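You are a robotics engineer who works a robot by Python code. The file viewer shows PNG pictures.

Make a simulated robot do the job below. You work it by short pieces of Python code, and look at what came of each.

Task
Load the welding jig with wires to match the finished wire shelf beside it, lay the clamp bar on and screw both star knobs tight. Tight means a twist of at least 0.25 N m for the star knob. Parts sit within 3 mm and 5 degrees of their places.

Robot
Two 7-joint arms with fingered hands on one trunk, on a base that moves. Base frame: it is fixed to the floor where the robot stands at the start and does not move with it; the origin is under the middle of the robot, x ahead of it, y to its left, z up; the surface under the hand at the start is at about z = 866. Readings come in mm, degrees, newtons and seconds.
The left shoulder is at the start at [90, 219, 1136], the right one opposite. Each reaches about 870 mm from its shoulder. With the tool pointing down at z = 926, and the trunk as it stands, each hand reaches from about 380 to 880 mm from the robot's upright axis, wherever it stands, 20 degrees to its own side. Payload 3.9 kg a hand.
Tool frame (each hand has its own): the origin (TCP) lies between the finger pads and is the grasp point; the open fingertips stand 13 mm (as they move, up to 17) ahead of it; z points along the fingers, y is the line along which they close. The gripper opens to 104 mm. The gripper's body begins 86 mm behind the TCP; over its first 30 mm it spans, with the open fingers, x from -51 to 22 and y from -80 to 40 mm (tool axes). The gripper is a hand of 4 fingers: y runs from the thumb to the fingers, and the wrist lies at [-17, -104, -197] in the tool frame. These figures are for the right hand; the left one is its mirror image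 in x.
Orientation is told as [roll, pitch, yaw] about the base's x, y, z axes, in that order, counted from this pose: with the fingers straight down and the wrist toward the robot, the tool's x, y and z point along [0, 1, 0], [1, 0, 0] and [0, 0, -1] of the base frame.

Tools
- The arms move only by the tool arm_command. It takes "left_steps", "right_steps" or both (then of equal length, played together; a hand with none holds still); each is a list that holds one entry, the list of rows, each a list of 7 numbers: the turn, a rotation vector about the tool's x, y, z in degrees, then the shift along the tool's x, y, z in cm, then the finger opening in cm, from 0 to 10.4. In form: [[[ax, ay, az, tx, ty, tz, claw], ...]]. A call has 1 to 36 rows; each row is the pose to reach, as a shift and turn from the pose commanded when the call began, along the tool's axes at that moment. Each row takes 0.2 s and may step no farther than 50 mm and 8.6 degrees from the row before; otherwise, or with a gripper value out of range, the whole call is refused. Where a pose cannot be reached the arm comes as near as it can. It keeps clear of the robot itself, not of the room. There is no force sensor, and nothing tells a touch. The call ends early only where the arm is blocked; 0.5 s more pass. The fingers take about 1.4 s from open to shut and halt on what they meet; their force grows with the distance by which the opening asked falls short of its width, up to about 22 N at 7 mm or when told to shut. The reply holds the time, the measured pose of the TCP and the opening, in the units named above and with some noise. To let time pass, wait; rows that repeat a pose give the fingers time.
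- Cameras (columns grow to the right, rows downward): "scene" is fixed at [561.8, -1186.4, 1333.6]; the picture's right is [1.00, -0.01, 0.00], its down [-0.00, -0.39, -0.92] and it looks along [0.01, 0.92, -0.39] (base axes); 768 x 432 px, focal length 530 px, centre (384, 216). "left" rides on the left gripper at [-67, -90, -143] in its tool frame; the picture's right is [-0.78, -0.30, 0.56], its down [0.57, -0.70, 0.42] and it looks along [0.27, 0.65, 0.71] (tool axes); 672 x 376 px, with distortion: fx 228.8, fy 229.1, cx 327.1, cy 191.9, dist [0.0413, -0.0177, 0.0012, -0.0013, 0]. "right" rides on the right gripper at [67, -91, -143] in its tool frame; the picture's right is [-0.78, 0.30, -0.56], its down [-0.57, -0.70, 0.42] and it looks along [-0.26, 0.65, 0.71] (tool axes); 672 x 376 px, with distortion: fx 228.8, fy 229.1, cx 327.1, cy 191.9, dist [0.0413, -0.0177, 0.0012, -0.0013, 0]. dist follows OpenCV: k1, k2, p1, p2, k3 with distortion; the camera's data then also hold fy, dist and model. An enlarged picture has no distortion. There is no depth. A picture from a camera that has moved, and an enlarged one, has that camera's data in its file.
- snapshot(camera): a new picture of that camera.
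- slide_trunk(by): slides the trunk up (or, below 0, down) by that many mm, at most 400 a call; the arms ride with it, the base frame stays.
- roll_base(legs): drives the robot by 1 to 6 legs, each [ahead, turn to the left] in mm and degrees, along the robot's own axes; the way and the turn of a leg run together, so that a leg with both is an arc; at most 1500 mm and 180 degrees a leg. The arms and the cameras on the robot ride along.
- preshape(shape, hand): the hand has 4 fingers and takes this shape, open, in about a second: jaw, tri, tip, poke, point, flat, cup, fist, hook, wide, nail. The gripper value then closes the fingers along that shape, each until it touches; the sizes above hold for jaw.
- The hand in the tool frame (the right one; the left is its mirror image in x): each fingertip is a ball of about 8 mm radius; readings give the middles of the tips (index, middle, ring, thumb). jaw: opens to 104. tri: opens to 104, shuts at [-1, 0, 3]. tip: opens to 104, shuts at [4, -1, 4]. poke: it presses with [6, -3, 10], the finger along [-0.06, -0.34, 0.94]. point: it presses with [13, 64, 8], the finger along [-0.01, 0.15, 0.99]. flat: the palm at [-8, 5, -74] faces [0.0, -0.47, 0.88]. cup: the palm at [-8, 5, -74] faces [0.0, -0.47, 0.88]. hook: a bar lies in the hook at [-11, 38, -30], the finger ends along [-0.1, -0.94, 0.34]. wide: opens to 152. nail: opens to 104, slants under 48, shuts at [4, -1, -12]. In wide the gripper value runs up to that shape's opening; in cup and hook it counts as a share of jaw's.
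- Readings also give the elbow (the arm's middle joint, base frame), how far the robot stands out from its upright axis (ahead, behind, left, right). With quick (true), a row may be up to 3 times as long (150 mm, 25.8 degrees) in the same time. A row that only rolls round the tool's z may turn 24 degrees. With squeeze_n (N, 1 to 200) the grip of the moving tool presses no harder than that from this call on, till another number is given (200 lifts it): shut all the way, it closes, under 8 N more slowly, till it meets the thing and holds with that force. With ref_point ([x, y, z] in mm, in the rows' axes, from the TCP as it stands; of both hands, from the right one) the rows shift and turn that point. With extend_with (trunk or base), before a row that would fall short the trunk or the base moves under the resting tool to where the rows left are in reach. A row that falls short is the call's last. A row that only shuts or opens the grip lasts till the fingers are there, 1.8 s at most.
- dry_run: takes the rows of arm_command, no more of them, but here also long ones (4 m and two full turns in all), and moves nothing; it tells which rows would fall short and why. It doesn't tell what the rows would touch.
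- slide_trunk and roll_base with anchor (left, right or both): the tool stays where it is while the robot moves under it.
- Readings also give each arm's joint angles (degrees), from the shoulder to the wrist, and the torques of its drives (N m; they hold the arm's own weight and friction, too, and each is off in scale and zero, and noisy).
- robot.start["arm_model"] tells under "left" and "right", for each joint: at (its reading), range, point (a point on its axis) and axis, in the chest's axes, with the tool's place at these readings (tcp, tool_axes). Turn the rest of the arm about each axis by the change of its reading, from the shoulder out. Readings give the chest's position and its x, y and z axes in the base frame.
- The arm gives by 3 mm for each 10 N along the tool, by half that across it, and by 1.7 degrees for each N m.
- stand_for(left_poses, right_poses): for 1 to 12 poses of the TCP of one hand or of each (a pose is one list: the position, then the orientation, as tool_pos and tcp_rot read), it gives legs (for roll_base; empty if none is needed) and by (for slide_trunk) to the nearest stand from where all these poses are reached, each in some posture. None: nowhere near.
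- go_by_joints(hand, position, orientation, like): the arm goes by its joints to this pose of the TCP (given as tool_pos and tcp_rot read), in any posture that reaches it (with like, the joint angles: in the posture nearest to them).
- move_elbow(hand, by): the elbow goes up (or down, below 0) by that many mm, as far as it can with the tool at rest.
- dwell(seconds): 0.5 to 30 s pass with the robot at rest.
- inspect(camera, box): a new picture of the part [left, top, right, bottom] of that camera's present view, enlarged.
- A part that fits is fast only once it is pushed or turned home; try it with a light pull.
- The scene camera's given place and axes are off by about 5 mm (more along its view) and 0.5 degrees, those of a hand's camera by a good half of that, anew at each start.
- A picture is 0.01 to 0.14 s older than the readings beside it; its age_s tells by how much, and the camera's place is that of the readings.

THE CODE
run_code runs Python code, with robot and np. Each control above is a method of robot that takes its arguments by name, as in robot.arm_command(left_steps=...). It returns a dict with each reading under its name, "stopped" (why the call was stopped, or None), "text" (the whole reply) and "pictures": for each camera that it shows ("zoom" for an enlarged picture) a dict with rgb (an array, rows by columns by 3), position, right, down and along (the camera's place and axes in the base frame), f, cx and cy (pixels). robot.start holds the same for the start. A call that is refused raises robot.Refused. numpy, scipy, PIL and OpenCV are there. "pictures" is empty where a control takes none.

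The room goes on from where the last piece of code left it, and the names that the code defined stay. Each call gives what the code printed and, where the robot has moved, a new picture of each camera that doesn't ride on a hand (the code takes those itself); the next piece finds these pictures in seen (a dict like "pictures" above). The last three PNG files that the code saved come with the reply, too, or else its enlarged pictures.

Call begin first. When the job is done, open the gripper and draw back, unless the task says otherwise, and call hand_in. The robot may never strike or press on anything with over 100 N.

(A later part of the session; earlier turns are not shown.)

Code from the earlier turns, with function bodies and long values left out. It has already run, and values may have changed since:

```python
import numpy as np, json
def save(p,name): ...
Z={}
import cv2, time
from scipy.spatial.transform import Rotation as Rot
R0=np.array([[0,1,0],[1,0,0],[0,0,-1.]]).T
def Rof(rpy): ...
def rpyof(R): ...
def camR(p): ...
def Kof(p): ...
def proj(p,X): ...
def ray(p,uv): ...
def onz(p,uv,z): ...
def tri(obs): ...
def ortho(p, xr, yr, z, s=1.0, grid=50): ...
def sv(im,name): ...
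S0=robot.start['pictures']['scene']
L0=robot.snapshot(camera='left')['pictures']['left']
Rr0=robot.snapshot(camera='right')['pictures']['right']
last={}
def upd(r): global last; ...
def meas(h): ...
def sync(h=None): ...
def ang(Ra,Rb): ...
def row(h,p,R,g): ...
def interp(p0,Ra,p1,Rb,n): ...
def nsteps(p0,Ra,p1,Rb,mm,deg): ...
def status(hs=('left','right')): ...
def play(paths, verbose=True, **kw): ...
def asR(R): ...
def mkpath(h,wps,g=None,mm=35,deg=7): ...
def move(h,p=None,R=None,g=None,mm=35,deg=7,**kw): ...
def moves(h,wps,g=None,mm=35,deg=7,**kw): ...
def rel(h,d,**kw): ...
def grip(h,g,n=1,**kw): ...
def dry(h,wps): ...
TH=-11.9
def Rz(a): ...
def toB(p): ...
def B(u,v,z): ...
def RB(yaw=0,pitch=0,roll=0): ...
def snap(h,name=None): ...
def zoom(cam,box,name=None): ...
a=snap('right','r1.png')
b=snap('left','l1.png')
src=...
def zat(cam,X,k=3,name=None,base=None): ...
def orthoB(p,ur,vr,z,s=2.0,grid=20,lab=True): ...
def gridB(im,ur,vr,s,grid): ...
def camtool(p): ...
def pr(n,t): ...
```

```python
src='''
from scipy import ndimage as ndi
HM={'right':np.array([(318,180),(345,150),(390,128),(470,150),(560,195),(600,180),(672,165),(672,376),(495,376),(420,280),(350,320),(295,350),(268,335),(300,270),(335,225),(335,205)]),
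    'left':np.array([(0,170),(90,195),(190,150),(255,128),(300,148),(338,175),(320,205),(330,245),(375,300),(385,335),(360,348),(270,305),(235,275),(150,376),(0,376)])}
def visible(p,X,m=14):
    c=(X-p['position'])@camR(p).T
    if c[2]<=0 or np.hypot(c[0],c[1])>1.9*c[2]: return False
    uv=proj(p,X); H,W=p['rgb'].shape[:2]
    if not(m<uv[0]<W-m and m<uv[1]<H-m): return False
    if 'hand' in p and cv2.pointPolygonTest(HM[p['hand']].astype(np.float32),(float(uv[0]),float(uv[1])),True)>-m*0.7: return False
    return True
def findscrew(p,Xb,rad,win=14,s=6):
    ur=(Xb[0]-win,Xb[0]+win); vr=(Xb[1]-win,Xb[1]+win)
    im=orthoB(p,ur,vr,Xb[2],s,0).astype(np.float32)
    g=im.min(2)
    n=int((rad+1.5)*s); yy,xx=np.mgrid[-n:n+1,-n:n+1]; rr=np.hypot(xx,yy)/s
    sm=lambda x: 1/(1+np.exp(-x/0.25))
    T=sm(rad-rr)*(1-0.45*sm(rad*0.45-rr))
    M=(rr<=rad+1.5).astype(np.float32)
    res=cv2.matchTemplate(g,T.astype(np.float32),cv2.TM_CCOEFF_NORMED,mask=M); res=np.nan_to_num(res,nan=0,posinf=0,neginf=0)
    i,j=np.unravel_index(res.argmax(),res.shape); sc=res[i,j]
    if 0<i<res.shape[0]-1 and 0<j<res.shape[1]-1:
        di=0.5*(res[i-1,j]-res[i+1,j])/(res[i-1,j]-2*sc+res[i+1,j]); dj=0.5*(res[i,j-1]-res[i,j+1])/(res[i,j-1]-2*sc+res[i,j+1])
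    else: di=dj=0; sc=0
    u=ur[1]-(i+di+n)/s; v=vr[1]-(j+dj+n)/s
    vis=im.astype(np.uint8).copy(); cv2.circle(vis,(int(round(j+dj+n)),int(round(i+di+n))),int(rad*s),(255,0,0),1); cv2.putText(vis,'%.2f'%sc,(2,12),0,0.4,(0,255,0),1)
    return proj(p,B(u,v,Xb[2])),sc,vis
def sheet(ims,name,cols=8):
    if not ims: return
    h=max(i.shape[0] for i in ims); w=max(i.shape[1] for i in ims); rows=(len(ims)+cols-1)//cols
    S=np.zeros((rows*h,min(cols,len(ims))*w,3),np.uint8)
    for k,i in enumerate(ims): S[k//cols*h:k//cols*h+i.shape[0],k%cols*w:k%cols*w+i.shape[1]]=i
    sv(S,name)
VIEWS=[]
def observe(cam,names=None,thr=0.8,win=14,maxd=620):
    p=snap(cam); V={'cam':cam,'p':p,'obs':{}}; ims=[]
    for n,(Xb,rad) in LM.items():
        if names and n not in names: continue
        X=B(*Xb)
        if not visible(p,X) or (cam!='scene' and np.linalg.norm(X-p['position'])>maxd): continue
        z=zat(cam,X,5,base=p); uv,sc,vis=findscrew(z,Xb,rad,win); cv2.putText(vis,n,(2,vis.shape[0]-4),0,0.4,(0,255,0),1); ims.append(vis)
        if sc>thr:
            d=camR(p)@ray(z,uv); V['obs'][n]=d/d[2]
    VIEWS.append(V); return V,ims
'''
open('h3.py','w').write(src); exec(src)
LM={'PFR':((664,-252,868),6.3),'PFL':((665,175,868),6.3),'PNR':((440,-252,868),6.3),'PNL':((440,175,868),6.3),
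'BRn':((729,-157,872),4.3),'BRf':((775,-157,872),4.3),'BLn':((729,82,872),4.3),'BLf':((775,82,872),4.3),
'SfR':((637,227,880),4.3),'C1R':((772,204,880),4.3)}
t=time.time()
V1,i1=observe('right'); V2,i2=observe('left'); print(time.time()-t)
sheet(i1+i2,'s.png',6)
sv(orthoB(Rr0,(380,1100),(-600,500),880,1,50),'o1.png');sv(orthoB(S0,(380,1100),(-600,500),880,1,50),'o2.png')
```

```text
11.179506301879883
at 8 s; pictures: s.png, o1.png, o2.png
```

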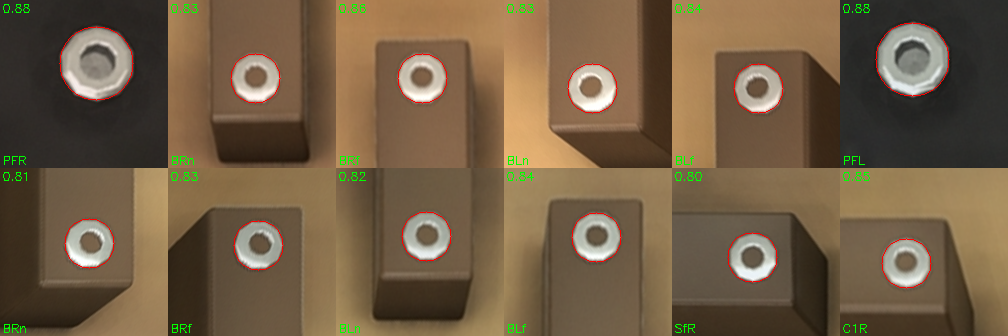

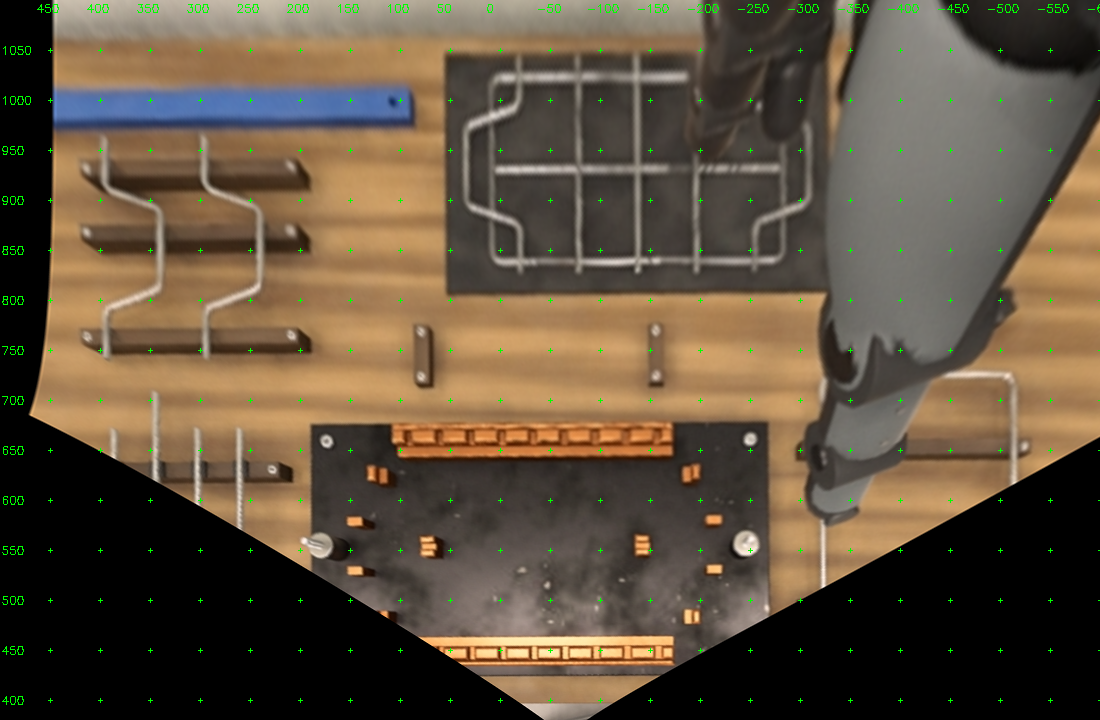

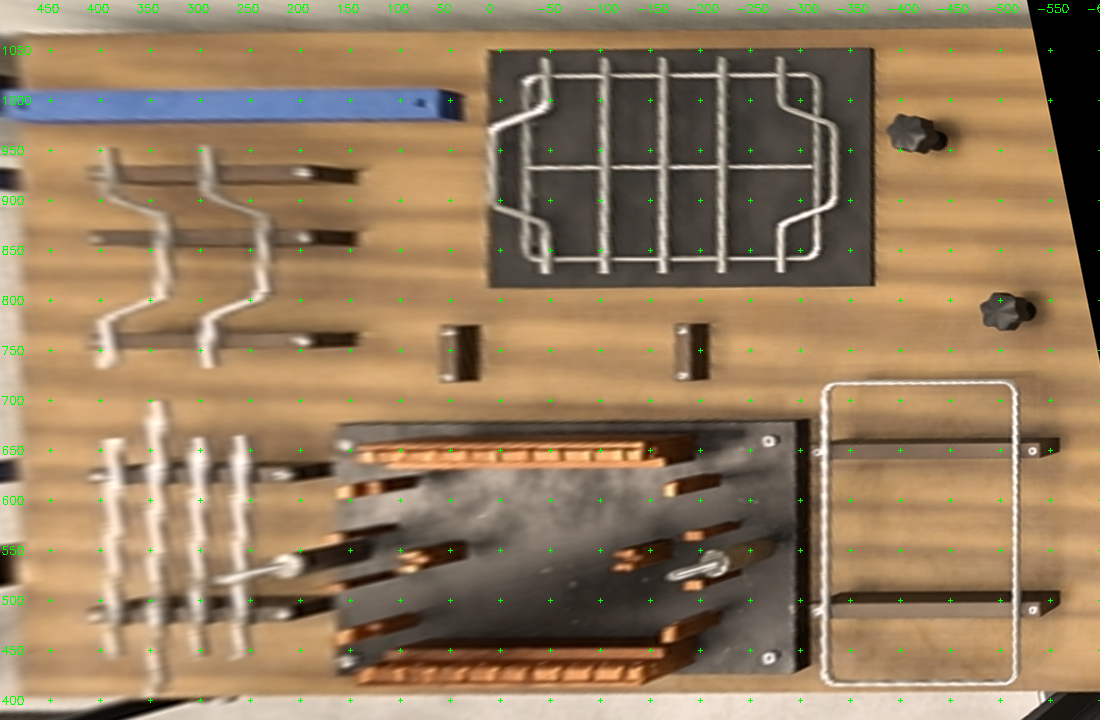

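```python
LM={'PFR':((666,-254,868),6.0),'PFL':((668,176,868),6.0),'PNR':((446,-254,868),6.0),'PNL':((446,176,868),6.0),
'BRn':((731,-157,872),4.0),'BRf':((777,-157,872),4.0),'BLn':((731,82,872),4.0),'BLf':((777,82,872),4.0),
'SfR':((634,227,880),4.0),'SnR':((494,227,880),4.0),'SfL':((634,420,880),4.0),'SnL':((494,420,880),4.0),
'C1R':((768,207,880),4.0),'C1L':((768,413,880),4.0),'C2R':((872,207,880),4.0),'C2L':((872,413,880),4.0),'C3R':((937,207,880),4.0),'C3L':((937,413,880),4.0),
'FfL':((654,-305,880),4.0),'FnL':((494,-305,880),4.0),'FfR':((654,-525,880),4.0),'FnR':((494,-525,880),4.0)}
VIEWS.clear(); ims=[]
ims+=observe('right',thr=0.75)[1]; ims+=observe('left',thr=0.75)[1]
plan=[((460,-330,1060),(0,0,0),(460,260,1060),(0,0,0)),((560,-420,1080),(-30,0,0),(560,400,1080),(30,0,0))]
for pr_,rr_,pl_,rl_ in plan:
    print(dry('right',[(B(*pr_),RB(*rr_))])[:150]); print(dry('left',[(B(*pl_),RB(*rl_))])[:150])
    move('right',B(*pr_),RB(*rr_)); move('left',B(*pl_),RB(*rl_))
    ims+=observe('right',thr=0.75)[1]; ims+=observe('left',thr=0.75)[1]
sheet([cv2.resize(i,(112,112)) for i in ims],'s.png',10)
save(VIEWS[-2]['p'],'r.png');save(VIEWS[-1]['p'],'l.png')
```

```text
every row is in reach
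right fingertips at the last pose, as now bent (base frame): [[441.0, -419.0, 1057.0], [437.0, -442.0, 1056.0], [433.0, -466.0, 
every row is in reach
left fingertips at the last pose, as now bent (base frame): [[559.0, 134.0, 1057.0], [565.0, 157.0, 1056.0], [570.0, 180.0, 1060
right pos [ 380.6 -418.4 1059.5] uv [ 458.7  -330.93 1059.5 ] rpy [0.1, -0.3, -11.7] w 103.6 err [-1.47 -0.64 -0.5 ] 0.4 deg q [-2.5, 80.7, 28.8, 137.7, 77.3, -87.4, 42.1]
left pos [ 506.2  159.  1060.7] uv [ 462.53  259.96 1060.7 ] rpy [-0.1, -0.1, -11.8] w 103.8 err [ 2.47 -0.56  0.7 ] 0.2 deg q [37.9, 122.3, -17.7, 143.7, 94.4, -56.6, 58.4]
every row is in reach
right fingertips at the last pose, as now bent (base frame): [[512.0, -558.0, 1077.0], [498.0, -576.0, 1076.0], [482.0, -594.0, 
every row is in reach
left fingertips at the last pose, as now bent (base frame): [[690.0, 282.0, 1078.0], [684.0, 304.0, 1077.0], [677.0, 327.0, 1081
right pos [ 460.9 -527.3 1079.4] uv [ 559.73 -420.93 1079.4 ] rpy [-0.1, 0.0, -42.0] w 103.6 err [-0.46 -0.85 -0.6 ] 0.1 deg q [35.3, 93.8, -16.1, 114.5, 70.0, -86.4, 62.1]
left pos [ 630.6  274.5 1080.1] uv [ 560.44  398.63 1080.1 ] rpy [-0.2, 0.1, 18.2] w 103.8 err [ 0.15 -1.43  0.1 ] 0.2 deg q [42.0, 92.4, -22.3, 116.3, 69.5, -87.9, 65.4]
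at 15 s; pictures: scene, s.png, r.png, l.png
```

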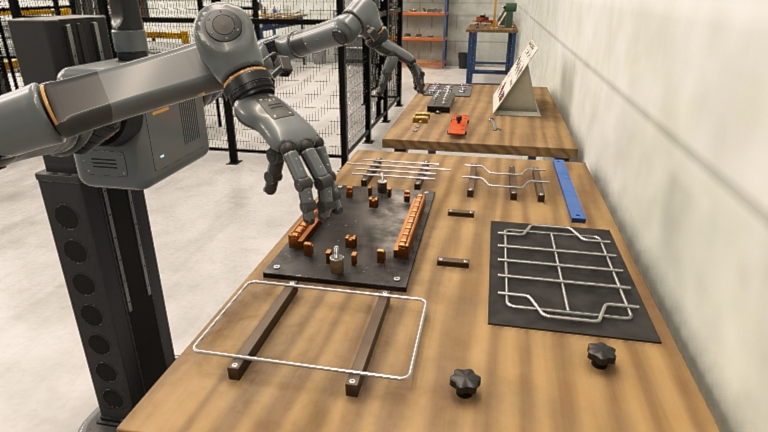

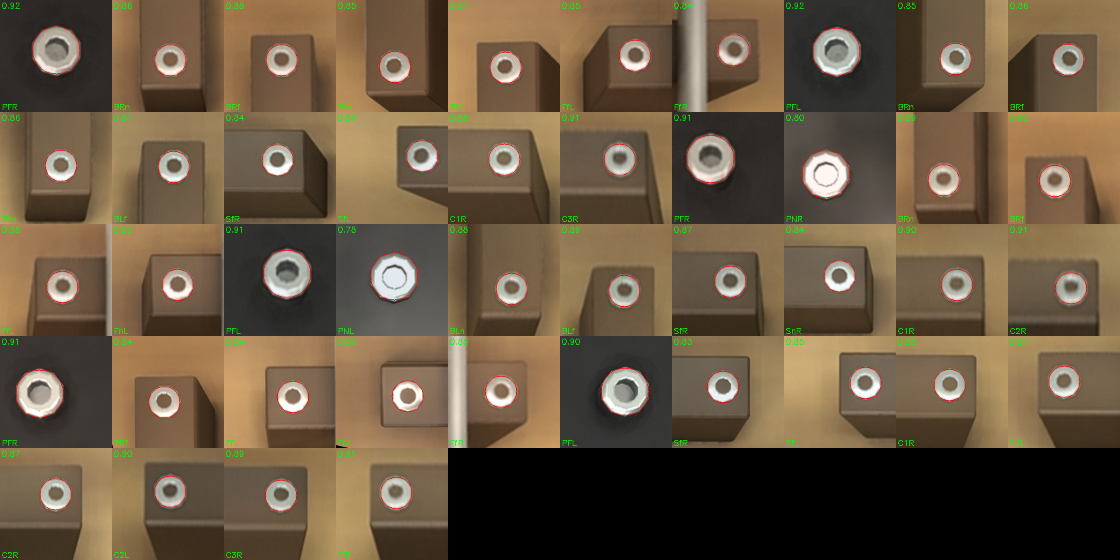

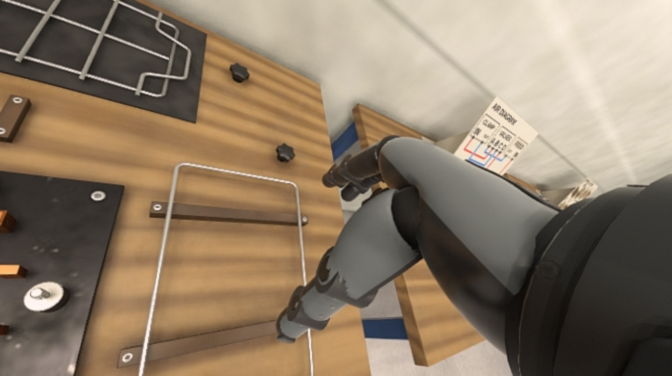

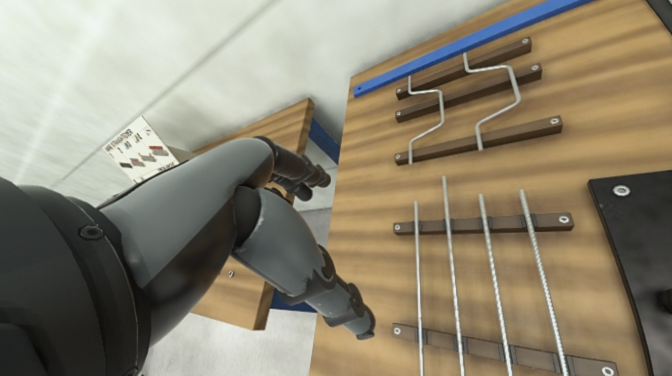

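```python
ims=[]
plan=[((480,-130,1100),(15,0,0),(520,330,1120),(10,-10,0)),((700,-250,1040),(-10,0,0),(700,300,1040),(20,0,0)),((560,-330,1100),(0,10,0),(480,80,1080),(-20,0,0))]
for pr_,rr_,pl_,rl_ in plan:
    move('right',B(*pr_),RB(*rr_)); move('left',B(*pl_),RB(*rl_))
    ims+=observe('right',thr=0.75)[1]; ims+=observe('left',thr=0.75)[1]
sheet([cv2.resize(i,(112,112)) for i in ims],'s.png',10)
src='''
from scipy.optimize import least_squares
def bundle(VIEWS,sp=1.0,sr=0.15,so=0.0006):
    names=sorted({n for V in VIEWS for n in V['obs']}); ix={n:i for i,n in enumerate(names)}
    nv=len(VIEWS)
    def unpack(x): return x[:12].reshape(2,6),x[12:12+6*nv].reshape(nv,6),x[12+6*nv:].reshape(-1,3)
    def pose(V,m,e):
        p=V['p']; Rc=camR(p); t=p['position']
        if V['cam']!='scene':
            k=m[0 if V['cam']=='left' else 1]; t=t+Rc.T@k[:3]; Rc=Rot.from_rotvec(np.radians(k[3:])).as_matrix()@Rc
        return t+e[:3],Rot.from_rotvec(np.radians(e[3:])).as_matrix()@Rc
    def f(x,split=False):
        m,E,X=unpack(x); R=[]
        for V,e in zip(VIEWS,E):
            t,Rc=pose(V,m,e)
            for n,d in V['obs'].items():
                c=Rc@(X[ix[n]]-t); c/=np.linalg.norm(c); R+=list((c-d/np.linalg.norm(d))/so)
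        if split: return np.array(R)
        for V,e in zip(VIEWS,E): R+=list(e/([sp]*3+[sr]*3 if V['cam']!='scene' else [6]*3+[0.6]*3))
        R+=list((m/np.array([3,3,3,.3,.3,.3])).ravel())
        R+=list(((X-X0)/15).ravel())
        return np.array(R)
    X0=np.array([B(*LM[n][0]) for n in names]); x0=np.r_[np.zeros(12+6*nv),X0.ravel()]
    s=least_squares(f,x0,loss='soft_l1',f_scale=2); m,E,X=unpack(s.x)
    return m,E,dict(zip(names,X)),f(s.x,True)
'''
open('h4.py','w').write(src); exec(src)
m,E,X,res=bundle(VIEWS)
print('mount',m); print(E); print('rms',res.std(),np.abs(res).max())
for n,x in X.items(): print(n,toB(x),sum(n in V['obs'] for V in VIEWS))
```

```text
right pos [ 441.9 -227.5 1100.8] uv [ 479.31 -131.49 1100.8 ] rpy [0.0, 0.2, 3.2] w 103.6 err [-0.98 -1.32  0.8 ] 0.2 deg q [59.6, 71.7, -25.2, 136.8, 78.5, -94.1, 57.8]
left pos [ 577.6  214.9 1120.1] uv [ 520.87  329.39 1120.1 ] rpy [-0.1, -10.1, -1.8] w 103.8 err [ 0.73 -0.78  0.1 ] 0.2 deg q [34.0, 124.3, -16.4, 132.6, 86.8, -54.1, 61.1]
right pos [ 633.3 -390.4 1039.7] uv [ 700.19 -251.42 1039.7 ] rpy [-0.1, 0.3, -21.6] w 103.6 err [-0.11 -1.43 -0.3 ] 0.4 deg q [66.1, 59.1, -44.3, 92.2, 56.2, -84.1, 50.8]
left pos [ 748.5  147.4 1040.6] uv [ 702.02  298.58 1040.6 ] rpy [0.0, -0.2, 8.3] w 103.8 err [ 1.68 -1.81  0.6 ] 0.3 deg q [65.1, 60.5, -43.8, 90.0, 53.0, -86.4, 56.1]
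right pos [ 478.4 -439.  1099.9] uv [ 558.64 -330.92 1099.9 ] rpy [0.0, 9.9, -11.8] w 103.6 err [-1.52 -0.62 -0.1 ] 0.1 deg q [53.2, 83.2, -23.5, 109.9, 84.0, -93.0, 37.8]
left pos [ 487.3  -24.  1080.1] uv [ 481.78   77.   1080.1 ] rpy [0.2, -0.2, -31.7] w 103.8 err [ 1.12 -3.3   0.1 ] 0.3 deg q [64.1, 62.6, -34.2, 135.9, 71.5, -93.7, 59.4]
mount [[-0.45  1.8  -1.43 -0.    0.19  0.21]
 [ 1.13 -0.15  1.    0.1  -0.09 -0.3 ]]
[[-0.33  0.61 -0.1   0.02  0.1  -0.04]
 [-0.01 -0.06 -0.09  0.04 -0.07  0.02]
 [-0.59 -0.71  0.24  0.02 -0.06  0.05]
 [-0.31  0.45  0.33 -0.04  0.06 -0.  ]
 [ 0.04 -0.11 -0.27  0.01 -0.01 -0.01]
 [ 0.41  0.17 -0.78  0.03  0.01 -0.01]
 [ 0.78 -0.05 -0.16  0.01 -0.02  0.01]
 [-0.17 -0.2   0.89 -0.06  0.05  0.05]
 [-0.13  0.19 -0.14  0.02  0.01 -0.01]
 [-0.66 -0.35  0.   -0.03 -0.08 -0.06]
 [ 0.45  0.09  0.36 -0.05 -0.04 -0.06]
 [ 0.48 -0.05 -0.3   0.06  0.07  0.05]]
rms 0.10470394847812729 0.34722245969255144
BLf [777.64  82.12 871.13] 6
BLn [731.6   82.17 871.07] 6
BRf [ 777.56 -158.15  871.03] 7
BRn [ 731.5  -158.09  871.  ] 6
C1L [771.46 415.93 876.98] 2
C1R [769.79 209.18 879.03] 6
C2L [877.15 415.86 877.1 ] 2
C2R [875.02 209.05 878.87] 4
C3L [937.6  414.37 881.21] 1
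C3R [939.59 208.99 879.43] 3
FfL [ 654.3  -310.08  879.14] 5
FfR [ 654.51 -526.88  878.53] 3
FnL [ 494.17 -309.95  879.17] 5
FnR [ 493.82 -525.41  880.29] 1
PFL [664.78 177.29 874.21] 5
PFR [ 664.48 -253.09  874.3 ] 5
PNL [444.71 177.72 874.07] 3
PNR [ 444.18 -252.82  874.67] 4
SfL [635.11 415.44 878.53] 3
SfR [634.79 229.39 878.87] 6
SnR [494.73 229.56 878.56] 4
at 28 s; pictures: scene, s.png
```

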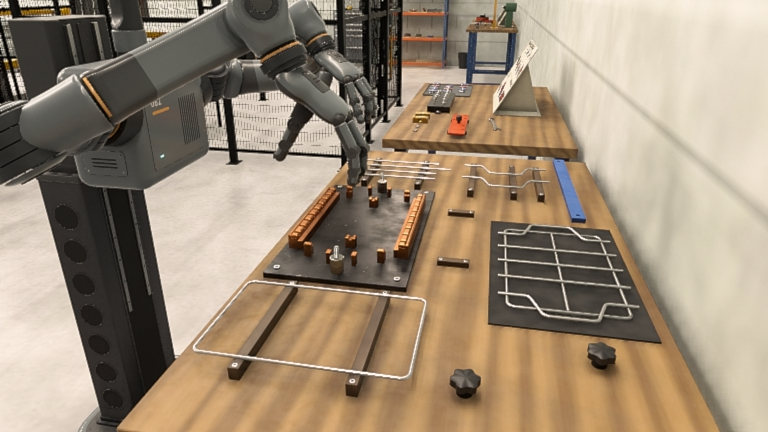

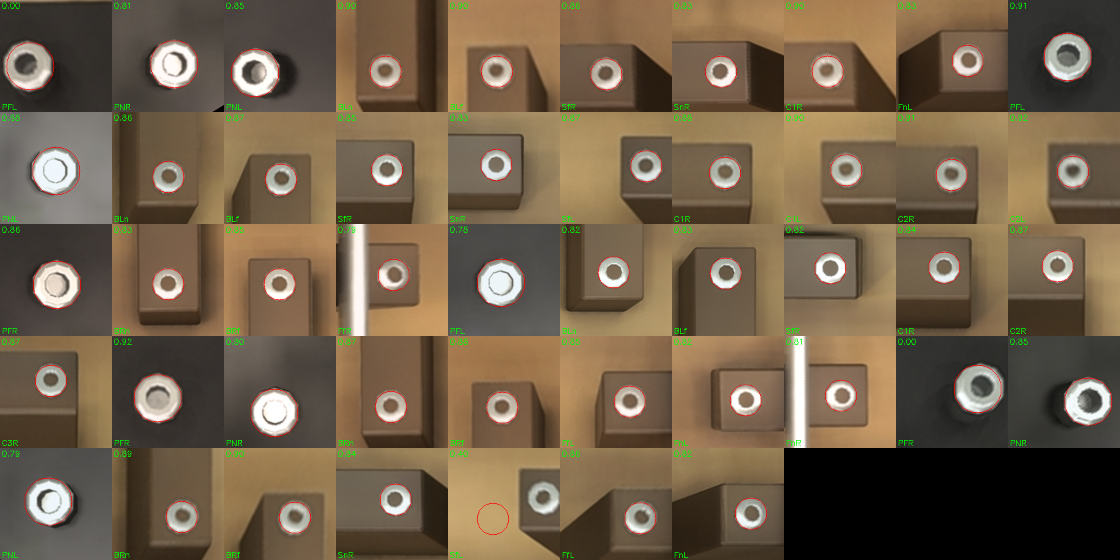

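```python
for n,x in X.items(): LM[n]=(tuple(toB(x)),LM[n][1])
for n in ['C1L','C2L','C3L','FnR','SfL']:
    pass
MOUNT={'left':m[0].copy(),'right':m[1].copy()}
LM['SnL']=((494.8,415.5,878.8),4.0); LM['C1L']=((769.9,415.2,878.9),4.0); LM['C2L']=((875,415.1,878.9),4.0); LM['C3L']=((939.6,415.1,878.9),4.0); LM['FnR']=((494.2,-526.5,879),4.0)
src='''
def fix(p,e=None):
    q=dict(p); Rc=camR(p); t=np.array(p['position'],float)
    if 'hand' in p:
        k=MOUNT[p['hand']]; t=t+Rc.T@k[:3]; Rc=Rot.from_rotvec(np.radians(k[3:])).as_matrix()@Rc
    elif e is None: e=SCE
    if e is not None: t=t+e[:3]; Rc=Rot.from_rotvec(np.radians(e[3:])).as_matrix()@Rc
    q['position']=t; q['right'],q['down'],q['along']=Rc; return q
def pnp(V,sp=1.0,sr=0.15,so=0.0003):
    def f(e,split=False):
        q=fix(V['p'],e); R=[]
        for n,d in V['obs'].items():
            c=camR(q)@(B(*LM[n][0])-q['position']); c/=np.linalg.norm(c); R+=list((c-d/np.linalg.norm(d))/so)
        if split: return np.array(R)
        return np.r_[R,e/([sp]*3+[sr]*3)]
    s=least_squares(f,np.zeros(6),loss='soft_l1',f_scale=2); return s.x,f(s.x,True)
'''
open('h5.py','w').write(src); exec(src)
SCE=np.zeros(6)
Vs,ims=observe('scene',thr=0.5,win=24); VIEWS.pop()
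sheet([cv2.resize(i,(140,140)) for i in ims],'s.png',8)
e,res=pnp(Vs,6,0.6,0.0005); print(e,np.round(res.reshape(-1,3),1),list(Vs['obs']))
```

```text
[ 0.98  0.99  2.72  0.02 -0.38 -0.01] [[ 0.1  0.  -0. ]
 [ 0.2  0.4  0. ]
 [ 0.  -0.7  0.1]
 [ 0.5  0.3  0.1]
 [-0.  -0.3  0. ]
 [-0.2 -0.3  0. ]
 [-0.1 -0.3  0. ]
 [-0.3 -0.4  0. ]
 [ 0.4 -0.  -0. ]
 [ 0.3  0.3  0. ]
 [ 0.5  0.5  0. ]
 [ 0.2  0.2  0. ]
 [-0.1 -0.2  0. ]
 [ 0.1  0.1 -0. ]
 [ 0.1  0.2 -0. ]
 [-0.   0.2  0. ]
 [-0.5 -0.6  0.1]
 [-0.7  0.1  0.2]
 [-0.1 -0.3  0. ]
 [-0.3 -0.6  0. ]
 [ 0.3  1.4 -0.4]
 [-0.1  0.  -0. ]] ['PFR', 'PFL', 'PNR', 'PNL', 'BRn', 'BRf', 'BLn', 'BLf', 'SfR', 'SnR', 'SfL', 'SnL', 'C1R', 'C1L', 'C2R', 'C2L', 'C3R', 'C3L', 'FfL', 'FnL', 'FfR', 'FnR']
at 28 s; pictures: s.png
```

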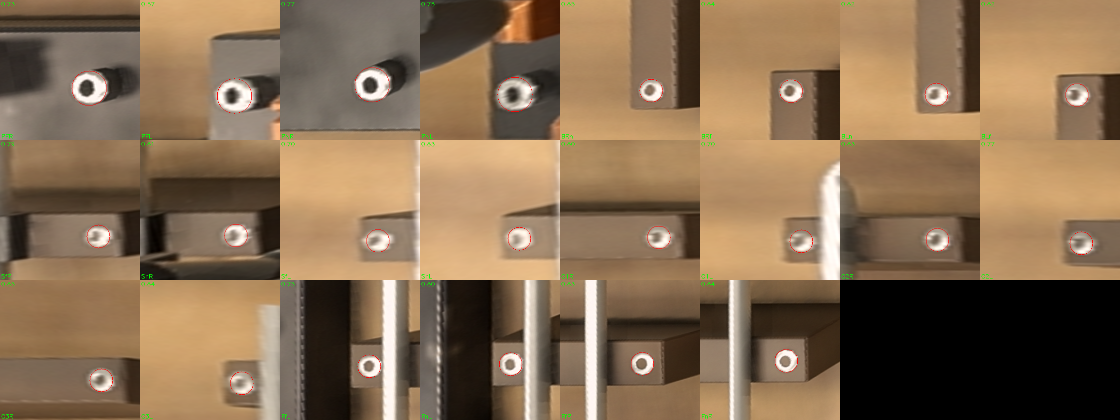

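```python
SCE=e.copy()
src='''
def planeview(p,O,A,Bv,ar,br,s=6,grid=5,lab=10):
    # plane O + a*A + b*Bv (bench coords); a to the right, b up
    a=ar[0]+np.arange(int((ar[1]-ar[0])*s))/s; b=br[1]-np.arange(int((br[1]-br[0])*s))/s
    Bb,Aa=np.meshgrid(b,a,indexing='ij'); P=(np.array(O,float)+Aa[...,None]*np.array(A,float)+Bb[...,None]*np.array(Bv,float))@Rz(TH).T
    uv=proj(p,P).astype(np.float32); im=cv2.remap(p['rgb'],uv[...,0],uv[...,1],cv2.INTER_CUBIC)
    if grid:
        for x in range(int(np.ceil(ar[0]/grid)*grid),int(ar[1]),grid):
            c=int(round((x-ar[0])*s))
            if x%lab==0: cv2.putText(im,str(x),(c-12,10),0,0.36,(0,255,0),1)
            for y in range(int(np.ceil(br[0]/grid)*grid),int(br[1]),grid):
                r=int(round((br[1]-y)*s)); cv2.drawMarker(im,(c,r),(0,255,0),cv2.MARKER_CROSS,4 if (x%lab==0 and y%lab==0) else 1,1)
        for y in range(int(np.ceil(br[0]/lab)*lab),int(br[1]),lab):
            cv2.putText(im,str(y),(1,int(round((br[1]-y)*s))+4),0,0.36,(0,255,0),1)
    return im
'''
open('h6.py','w').write(src); exec(src)
JU,JV=554.55,-37.72
s1=fix(zat('scene',B(660,-170,890),6,'z1.png')); s2=fix(zat('scene',B(555,-220,890),6,'z2.png')); s3=fix(zat('scene',B(460,-170,890),6,'z3.png'))
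```

```text
at 28 s; pictures: z1.png, z2.png, z3.png
```

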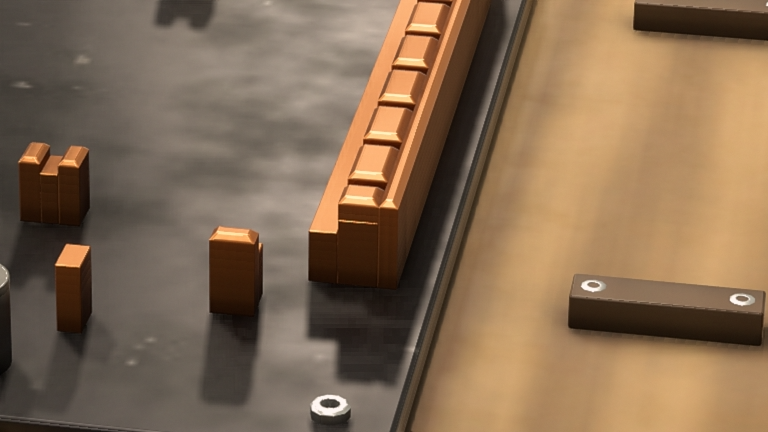

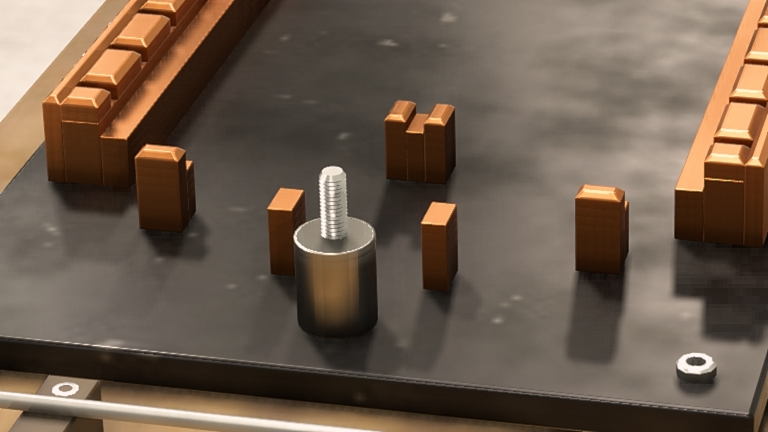

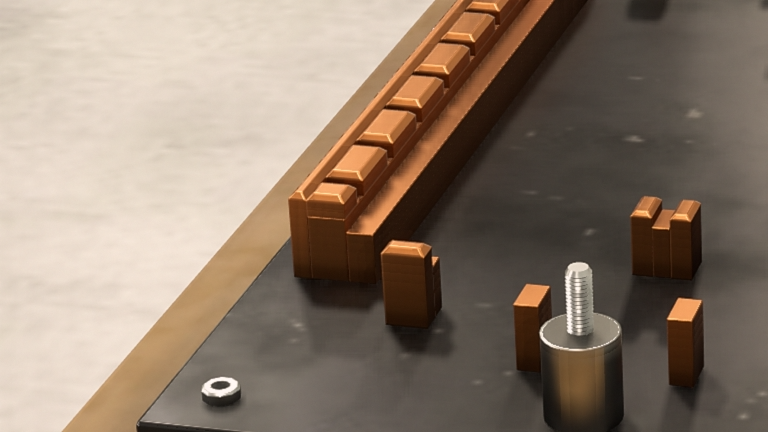

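```python
eR,_=pnp(VIEWS[-2]); eL,_=pnp(VIEWS[-1]); print(eR,eL)
t1=fix(zat('left',B(660,-130,895),5),eL); t2=fix(zat('left',B(555,-200,895),4),eL); t3=fix(zat('right',B(555,-200,895),4),eR); t4=fix(zat('right',B(655,-160,895),5),eR)
O=(JU,JV,0)
sheet([planeview(t4,(JU,JV,899),(0,-1,0),(1,0,0),(70,170),(60,130),6),planeview(t1,(JU,JV,899),(0,-1,0),(1,0,0),(70,170),(60,130),6)],'o1.png',2)
sheet([planeview(t3,(JU,JV,895),(0,-1,0),(1,0,0),(85,235),(-40,50),4),planeview(t2,(JU,JV,895),(0,-1,0),(1,0,0),(85,235),(-40,50),4)],'o2.png',2)
sheet([planeview(s1,(JU,JV-132.5,0),(1,0,0),(0,0,1),(60,135),(855,915),8),planeview(s3,(JU,JV-132.5,0),(1,0,0),(0,0,1),(-135,-60),(855,915),8)],'o3.png',2)
```

```text
[ 0.65  0.15  0.43 -0.03 -0.04 -0.03] [ 0.49 -0.13 -0.27  0.07  0.08  0.05]
at 28 s; pictures: o1.png, o2.png, o3.png
```

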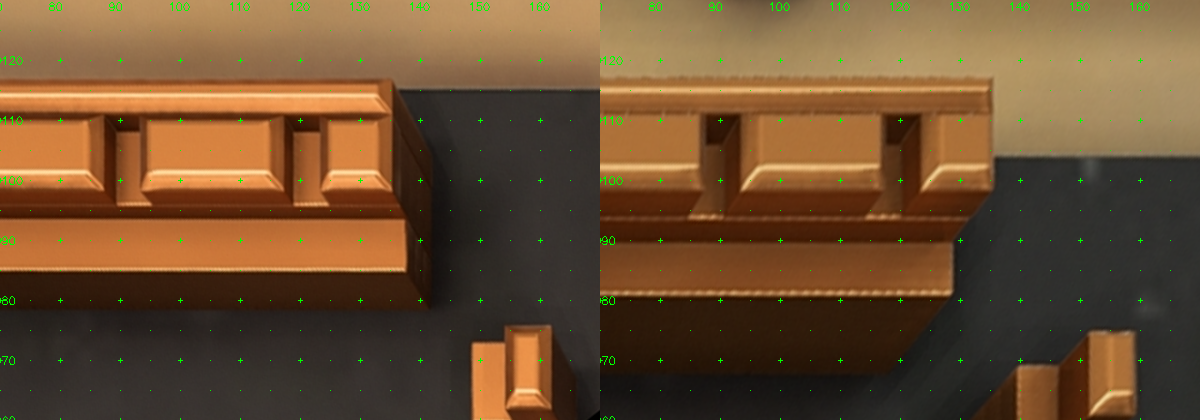

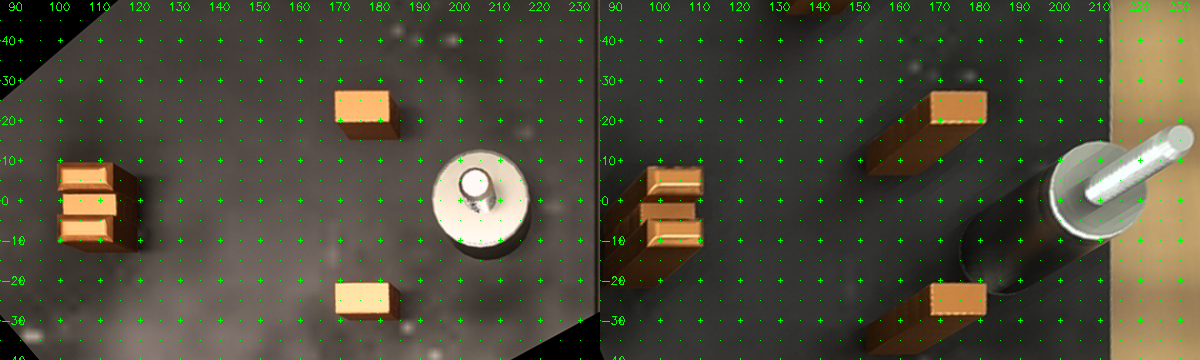

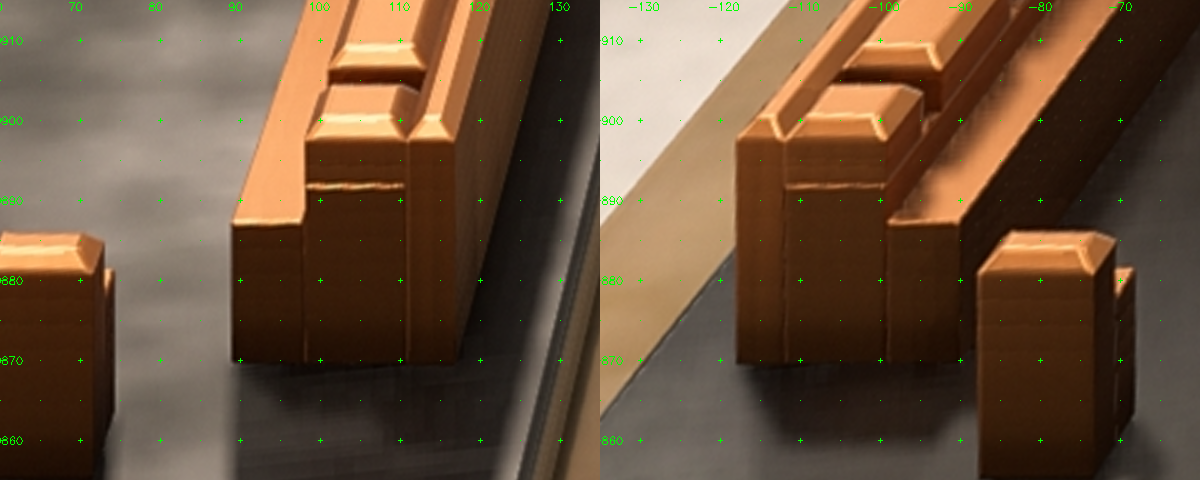

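```python
s4=fix(zat('scene',B(930,-145,865),3.2)); 
sv(planeview(s4,(932,-141,867),(0,-1,0),(1,0,0),(-200,200),(-130,130),2.8,10,30),'o1.png')
s5=fix(zat('scene',B(570,-420,880),2.7)); 
sv(planeview(s5,(574,-418,881),(0,-1,0),(1,0,0),(-130,130),(-170,170),2.8,10,30),'o2.png')
t5=fix(zat('right',B(930,-145,865),3),eR); 
sv(planeview(t5,(932,-141,867),(0,-1,0),(1,0,0),(-200,200),(-130,130),2.8,10,30),'o3.png')
```

```text
at 28 s; pictures: o1.png, o2.png, o3.png
```

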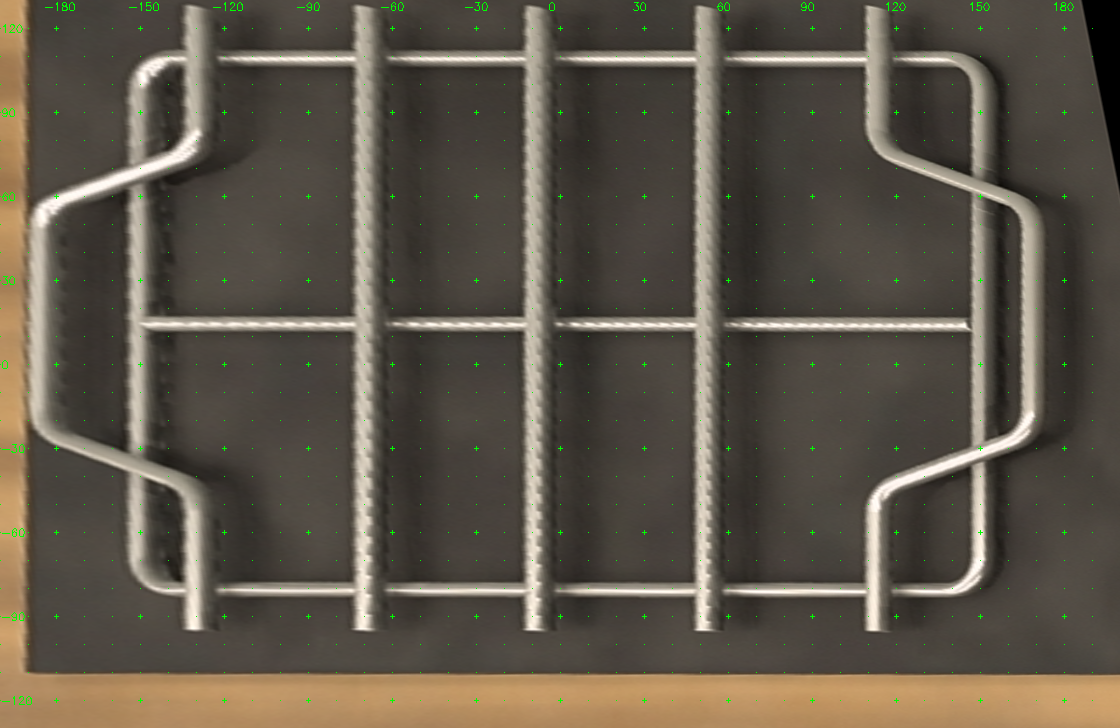

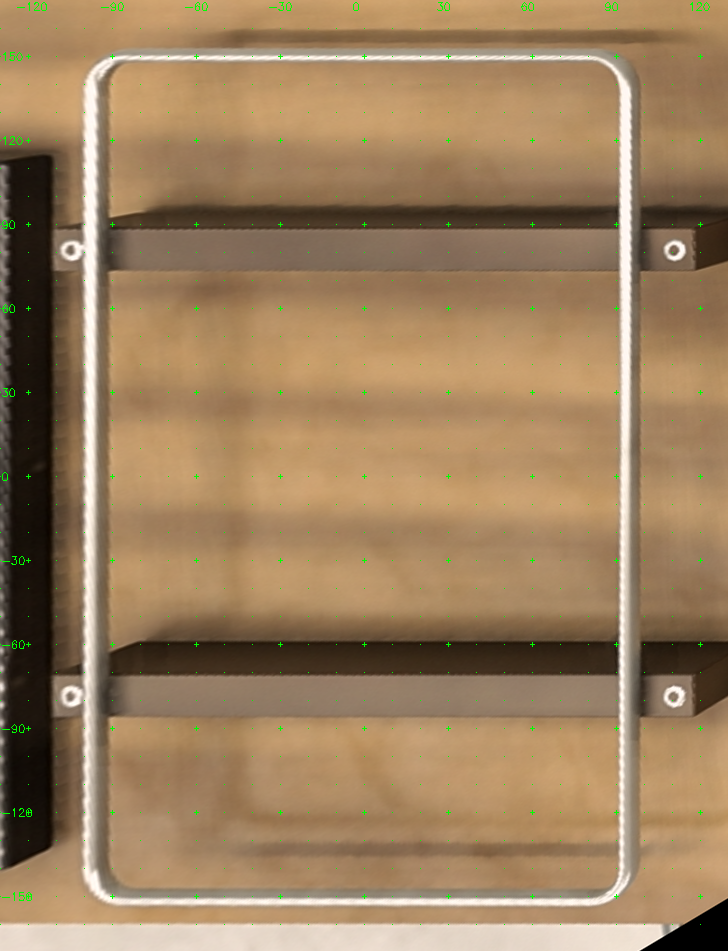

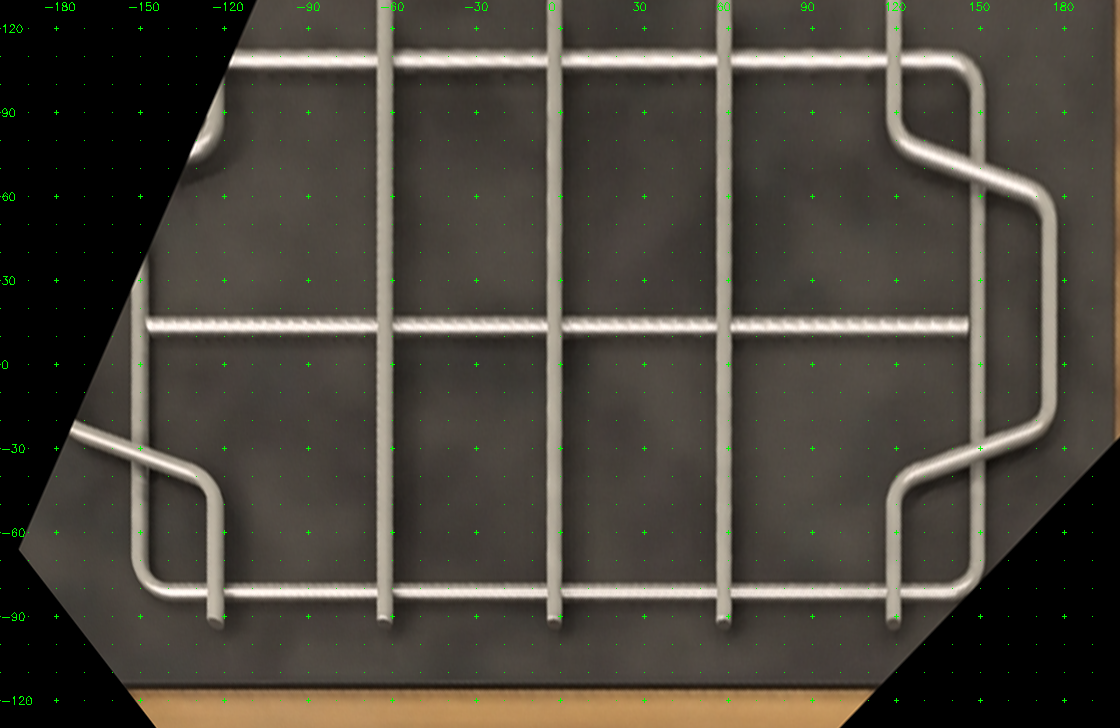

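```python
move('right',B(560,-400,1050),RB())
ims=[]
for sh,g in [('jaw',0.5),('tri',0.5),('tip',0.5),('tri',2.5),('nail',0.5),('jaw',2.5)]:
    upd(robot.preshape(shape=sh,hand='right')); grip('right',g,verbose=False)
    print(sh,g,last['right_gripper_width'],last['right_fingertips'])
    z=fix(zat('scene',meas('right')[0]+[-20,0,50],3)); t=toB(meas('right')[0])
    ims.append(planeview(z,t,(1,0,0),(0,0,1),(-110,70),(-25,130),2.2,10,20))
sheet(ims,'s.png',3)
snap('right','r.png');
```

```text
right pos [ 466.  -506.3 1050.4] uv [ 560.39 -399.33 1050.4 ] rpy [0.1, -0.1, -11.8] w 103.6 err [0.52 0.58 0.4 ] 0.2 deg q [25.5, 103.5, -13.6, 114.5, 88.6, -62.2, 32.2]
jaw 0.5 4.0 [[8.0, 9.1, 4.1], [-10.9, 9.5, 3.6], [-30.4, 11.0, 0.3], [-0.7, -9.8, 2.3]]
tri 0.5 5.4 [[8.2, 9.6, 3.6], [-11.7, 9.8, 2.9], [-30.0, -6.4, -53.7], [0.3, -9.9, 2.3]]
tip 0.5 5.7 [[7.4, 4.5, 2.0], [-11.0, -4.1, -47.5], [-29.6, -6.7, -56.5], [0.0, -6.2, 1.0]]
tri 2.5 22.7 [[8.2, 19.5, 4.2], [-11.3, 19.7, 3.9], [-30.3, -6.8, -55.1], [-0.2, -20.5, 3.7]]
nail 0.5 5.7 [[7.9, 8.9, -11.8], [-11.5, -4.6, -45.8], [-30.3, -6.8, -55.1], [0.6, -12.1, -12.9]]
jaw 2.5 25.3 [[7.9, 17.8, 3.0], [-10.7, 18.4, 2.6], [-31.4, 20.7, -0.4], [-0.5, -19.5, 1.9]]
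at 49 s; pictures: scene, s.png, r.png
```

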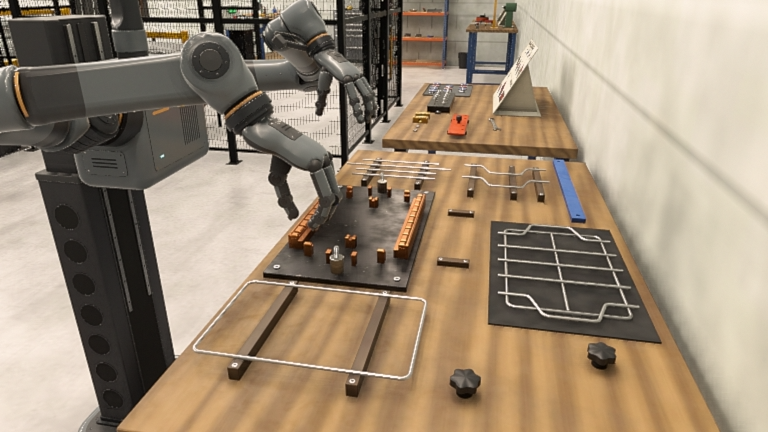

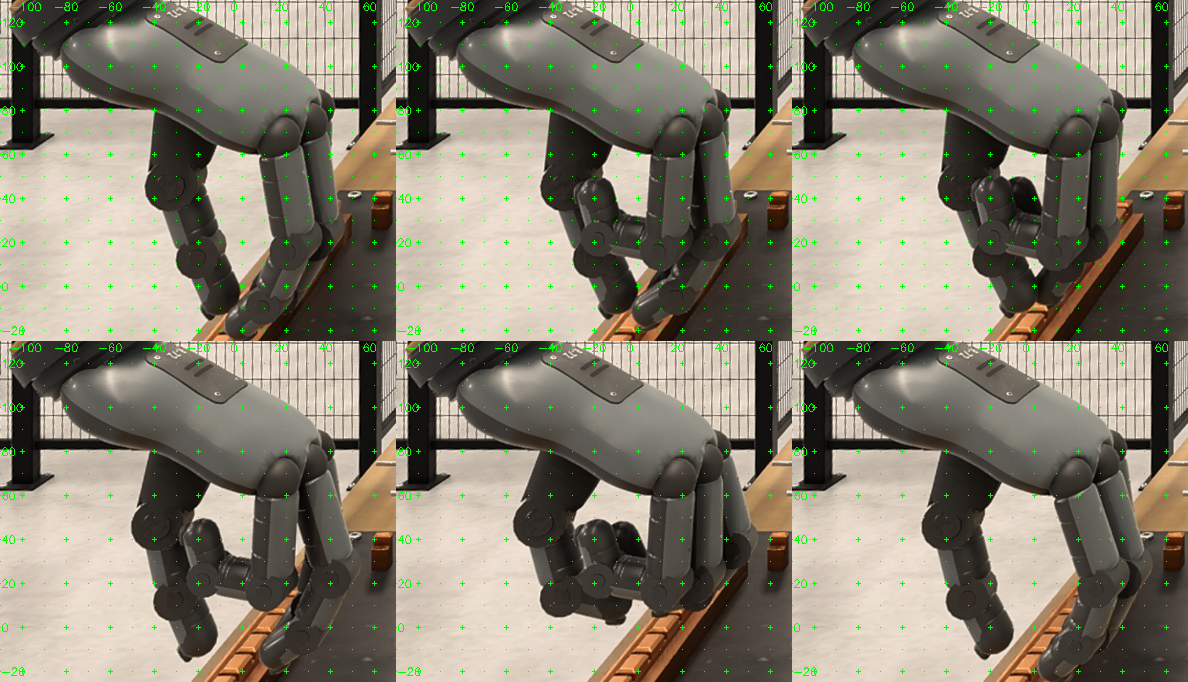

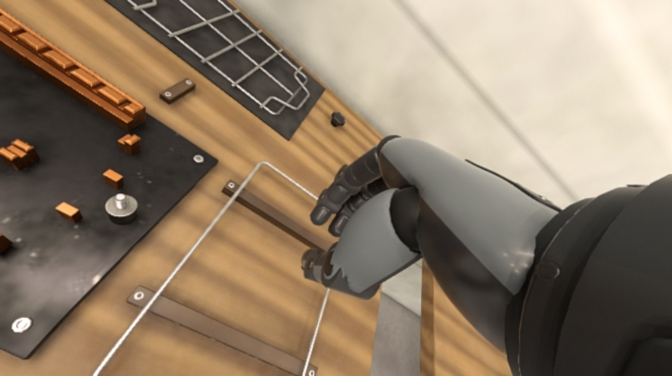

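```python
src='''
AM=robot.start['arm_model']
def fk(h,q,full=False):
    M=AM[h]; R=np.eye(3); t=np.zeros(3); pts=[]; axs=[]
    for a,p,q0,qi in zip(M['axis'],M['point'],M['at'],q):
        a=np.array(a)/np.linalg.norm(a); p=np.array(p); pts.append(R@p+t); axs.append(R@a)
        Ri=Rot.from_rotvec(a*np.radians(qi-q0)).as_matrix(); t=t+R@(p-Ri@p); R=R@Ri
    P=R@np.array(M['tcp'])+t; Rt=R@R0
    return (P,Rt,np.array(pts),np.array(axs)) if full else (P,Rt)
def ik(h,P,R,q0,it=80):
    rg=np.array(AM[h]['range']); q=np.array(q0,float); mid=rg.mean(1); half=(rg[:,1]-rg[:,0])/2
    for i in range(it):
        p,Rt,pts,axs=fk(h,q,True)
        e=np.r_[(P-p)/300,Rot.from_matrix(R@Rt.T).as_rotvec()]
        J=np.vstack([np.cross(axs,p-pts).T/300,axs.T])
        Ji=J.T@np.linalg.inv(J@J.T+1e-3*np.eye(6)); x=(q-mid)/half
        dq=Ji@e+(np.eye(7)-np.linalg.pinv(J)@J)@(-0.25*x**7)*(i<it-10)
        dq*=min(1,0.35/(np.abs(dq).max()+1e-9)); q=np.clip(q+np.degrees(dq),rg[:,0],rg[:,1])
    p,Rt=fk(h,q); return q,np.linalg.norm(P-p)+5*ang(R,Rt),np.minimum(q-rg[:,0],rg[:,1]-q).min()
def tochest(P,R,stand):
    # stand: u,v,heading(bench),chest z
    Rc=Rz(TH+stand[2]); o=B(stand[0],stand[1],stand[3]); return Rc.T@(np.asarray(P)-o),Rc.T@R
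Q0={'left':[60,70,-40,110,60,-86,58],'right':[55,70,-35,110,60,-85,50]}
def reach(h,Pb,R,stand,q0=None):
    P,Rc=tochest(B(*Pb),R,stand); return ik(h,P,Rc,Q0[h] if q0 is None else q0)
def stand_now():
    c=toB(last['chest position']); ax=np.array(last['chest axes'])[:,0]; return np.array([c[0],c[1],last['robot x, y, heading'][2]-TH,c[2]])
'''
open('h7.py','w').write(src); exec(src)
for h in('left','right'):
    P,R=tochest(*meas(h),stand_now()); p,Rt=fk(h,last[h+'_joint angles']); print(P-p,ang(R,Rt))
np.set_printoptions(precision=1)
for cz in (1122,1250):
  print('chest',cz)
  for yaw in (-180,-150,-120,-90,-45,0,45,70,90,110):
    q,e,mg=reach('left',(554,112,893),RB(yaw),(0,0,0,cz)); print(yaw,q,'%.1f %.1f'%(e,mg))
```

```text
[0.19 1.05 2.32] 0.23795954129879945
[0.5  0.92 1.97] 0.17617359036974392
chest 1122
-180 [ 114.9   14.5 -144.4   52.5  164.  -100.1  172. ] 199.4 0.0
-150 [  80.4   45.   -72.3   74.4  126.2  -97.4 -103.1] 0.0 17.6
-120 [ 65.3  51.9 -54.5  87.6 115.9 -86.  -73.5] 0.0 29.0
-90 [ 52.6  57.5 -44.3 102.9 101.4 -71.9 -42.1] 0.0 41.1
-45 [ 45.5  64.9 -47.7 121.5  65.7 -58.8  18.6] 0.0 22.5
0 [ 56.6  63.4 -64.9 126.5  40.2 -77.3  78.9] 0.0 17.5
45 [ 93.4  54.5 -98.1 119.7  63.  -90.5 132.6] 0.0 24.3
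70 [ 106.4   44.6 -108.1  110.    85.4  -91.1  152.6] 0.0 19.4
90 [ 116.9   34.2 -119.    99.4  107.6  -86.4  162.3] 0.0 9.7
110 [ 120.9   25.3 -126.7   87.3  127.7  -86.1  168.3] 0.0 3.7
chest 1250
-180 [  86.9  -20.9  116.1   33.3  -93.4 -108.5  172. ] 57.2 0.0
-150 [  69.    35.8  -72.3   65.1  115.2  -91.9 -110.8] 0.0 23.1
-120 [ 55.4  43.5 -56.8  79.4 106.1 -80.1 -82.3] 0.0 34.9
-90 [ 44.6  50.6 -50.8  95.2  93.8 -63.3 -50.9] 0.0 48.8
-45 [ 38.   58.4 -58.1 112.4  51.8 -46.4  17.8] 0.0 31.6
0 [ 39.9  52.8 -66.3 114.9  20.6 -69.9  77.5] 0.0 29.1
45 [ 62.7  45.  -86.2 108.4  37.6 -94.5 128.2] 0.0 20.5
70 [ 75.3  38.6 -94.7 100.5  59.8 -98.5 152.3] 0.0 16.5
90 [  84.6   32.9 -101.8   91.7   79.9  -96.3  167.4] 0.0 4.6
110 [ 103.8   19.  -125.8   79.5  117.   -80.6  172. ] 8.6 0.0
at 49 s; pictures: none, as the robot has not moved
```

```python
upd(robot.preshape(shape='tri',hand='right')); upd(robot.preshape(shape='tri',hand='left'))
GRIP={'left':3.0,'right':3.0}
move('left',B(520,250,1060),RB())
print(dry('right',[(B(420,-330,1060),RB(100))]))
move('right',B(420,-330,1060),RB(100))
p=fix(snap('right','r.png'))
sv(orthoB(p,(-400,700),(-600,600),100,0.8,100),'o1.png')
```

```text
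left pos [ 561.8  136.9 1060.9] uv [ 521.5  249.8 1060.9] rpy [-0.3, 0.0, -12.1] w 29.0 err [ 1.4 -0.5  0.9] 0.4 deg q [41.3, 85.8, -18.0, 132.4, 74.4, -84.0, 55.7]
every row is in reach
right fingertips at the last pose, as now bent (base frame): [[332.0, -354.0, 1056.0], [355.0, -351.0, 1056.0], [372.0, -419.0, 1114.0], [340.0, -471.0, 1059.0]]
right pos [ 342.8 -410.3 1059.8] uv [ 420.  -330.8 1059.8] rpy [-0.2, -0.1, 88.2] w 29.0 err [-0.1 -0.8 -0.2] 0.2 deg q [37.2, 107.1, -18.2, 108.0, 148.4, -91.4, -72.4]
at 58 s; pictures: scene, r.png, o1.png
```

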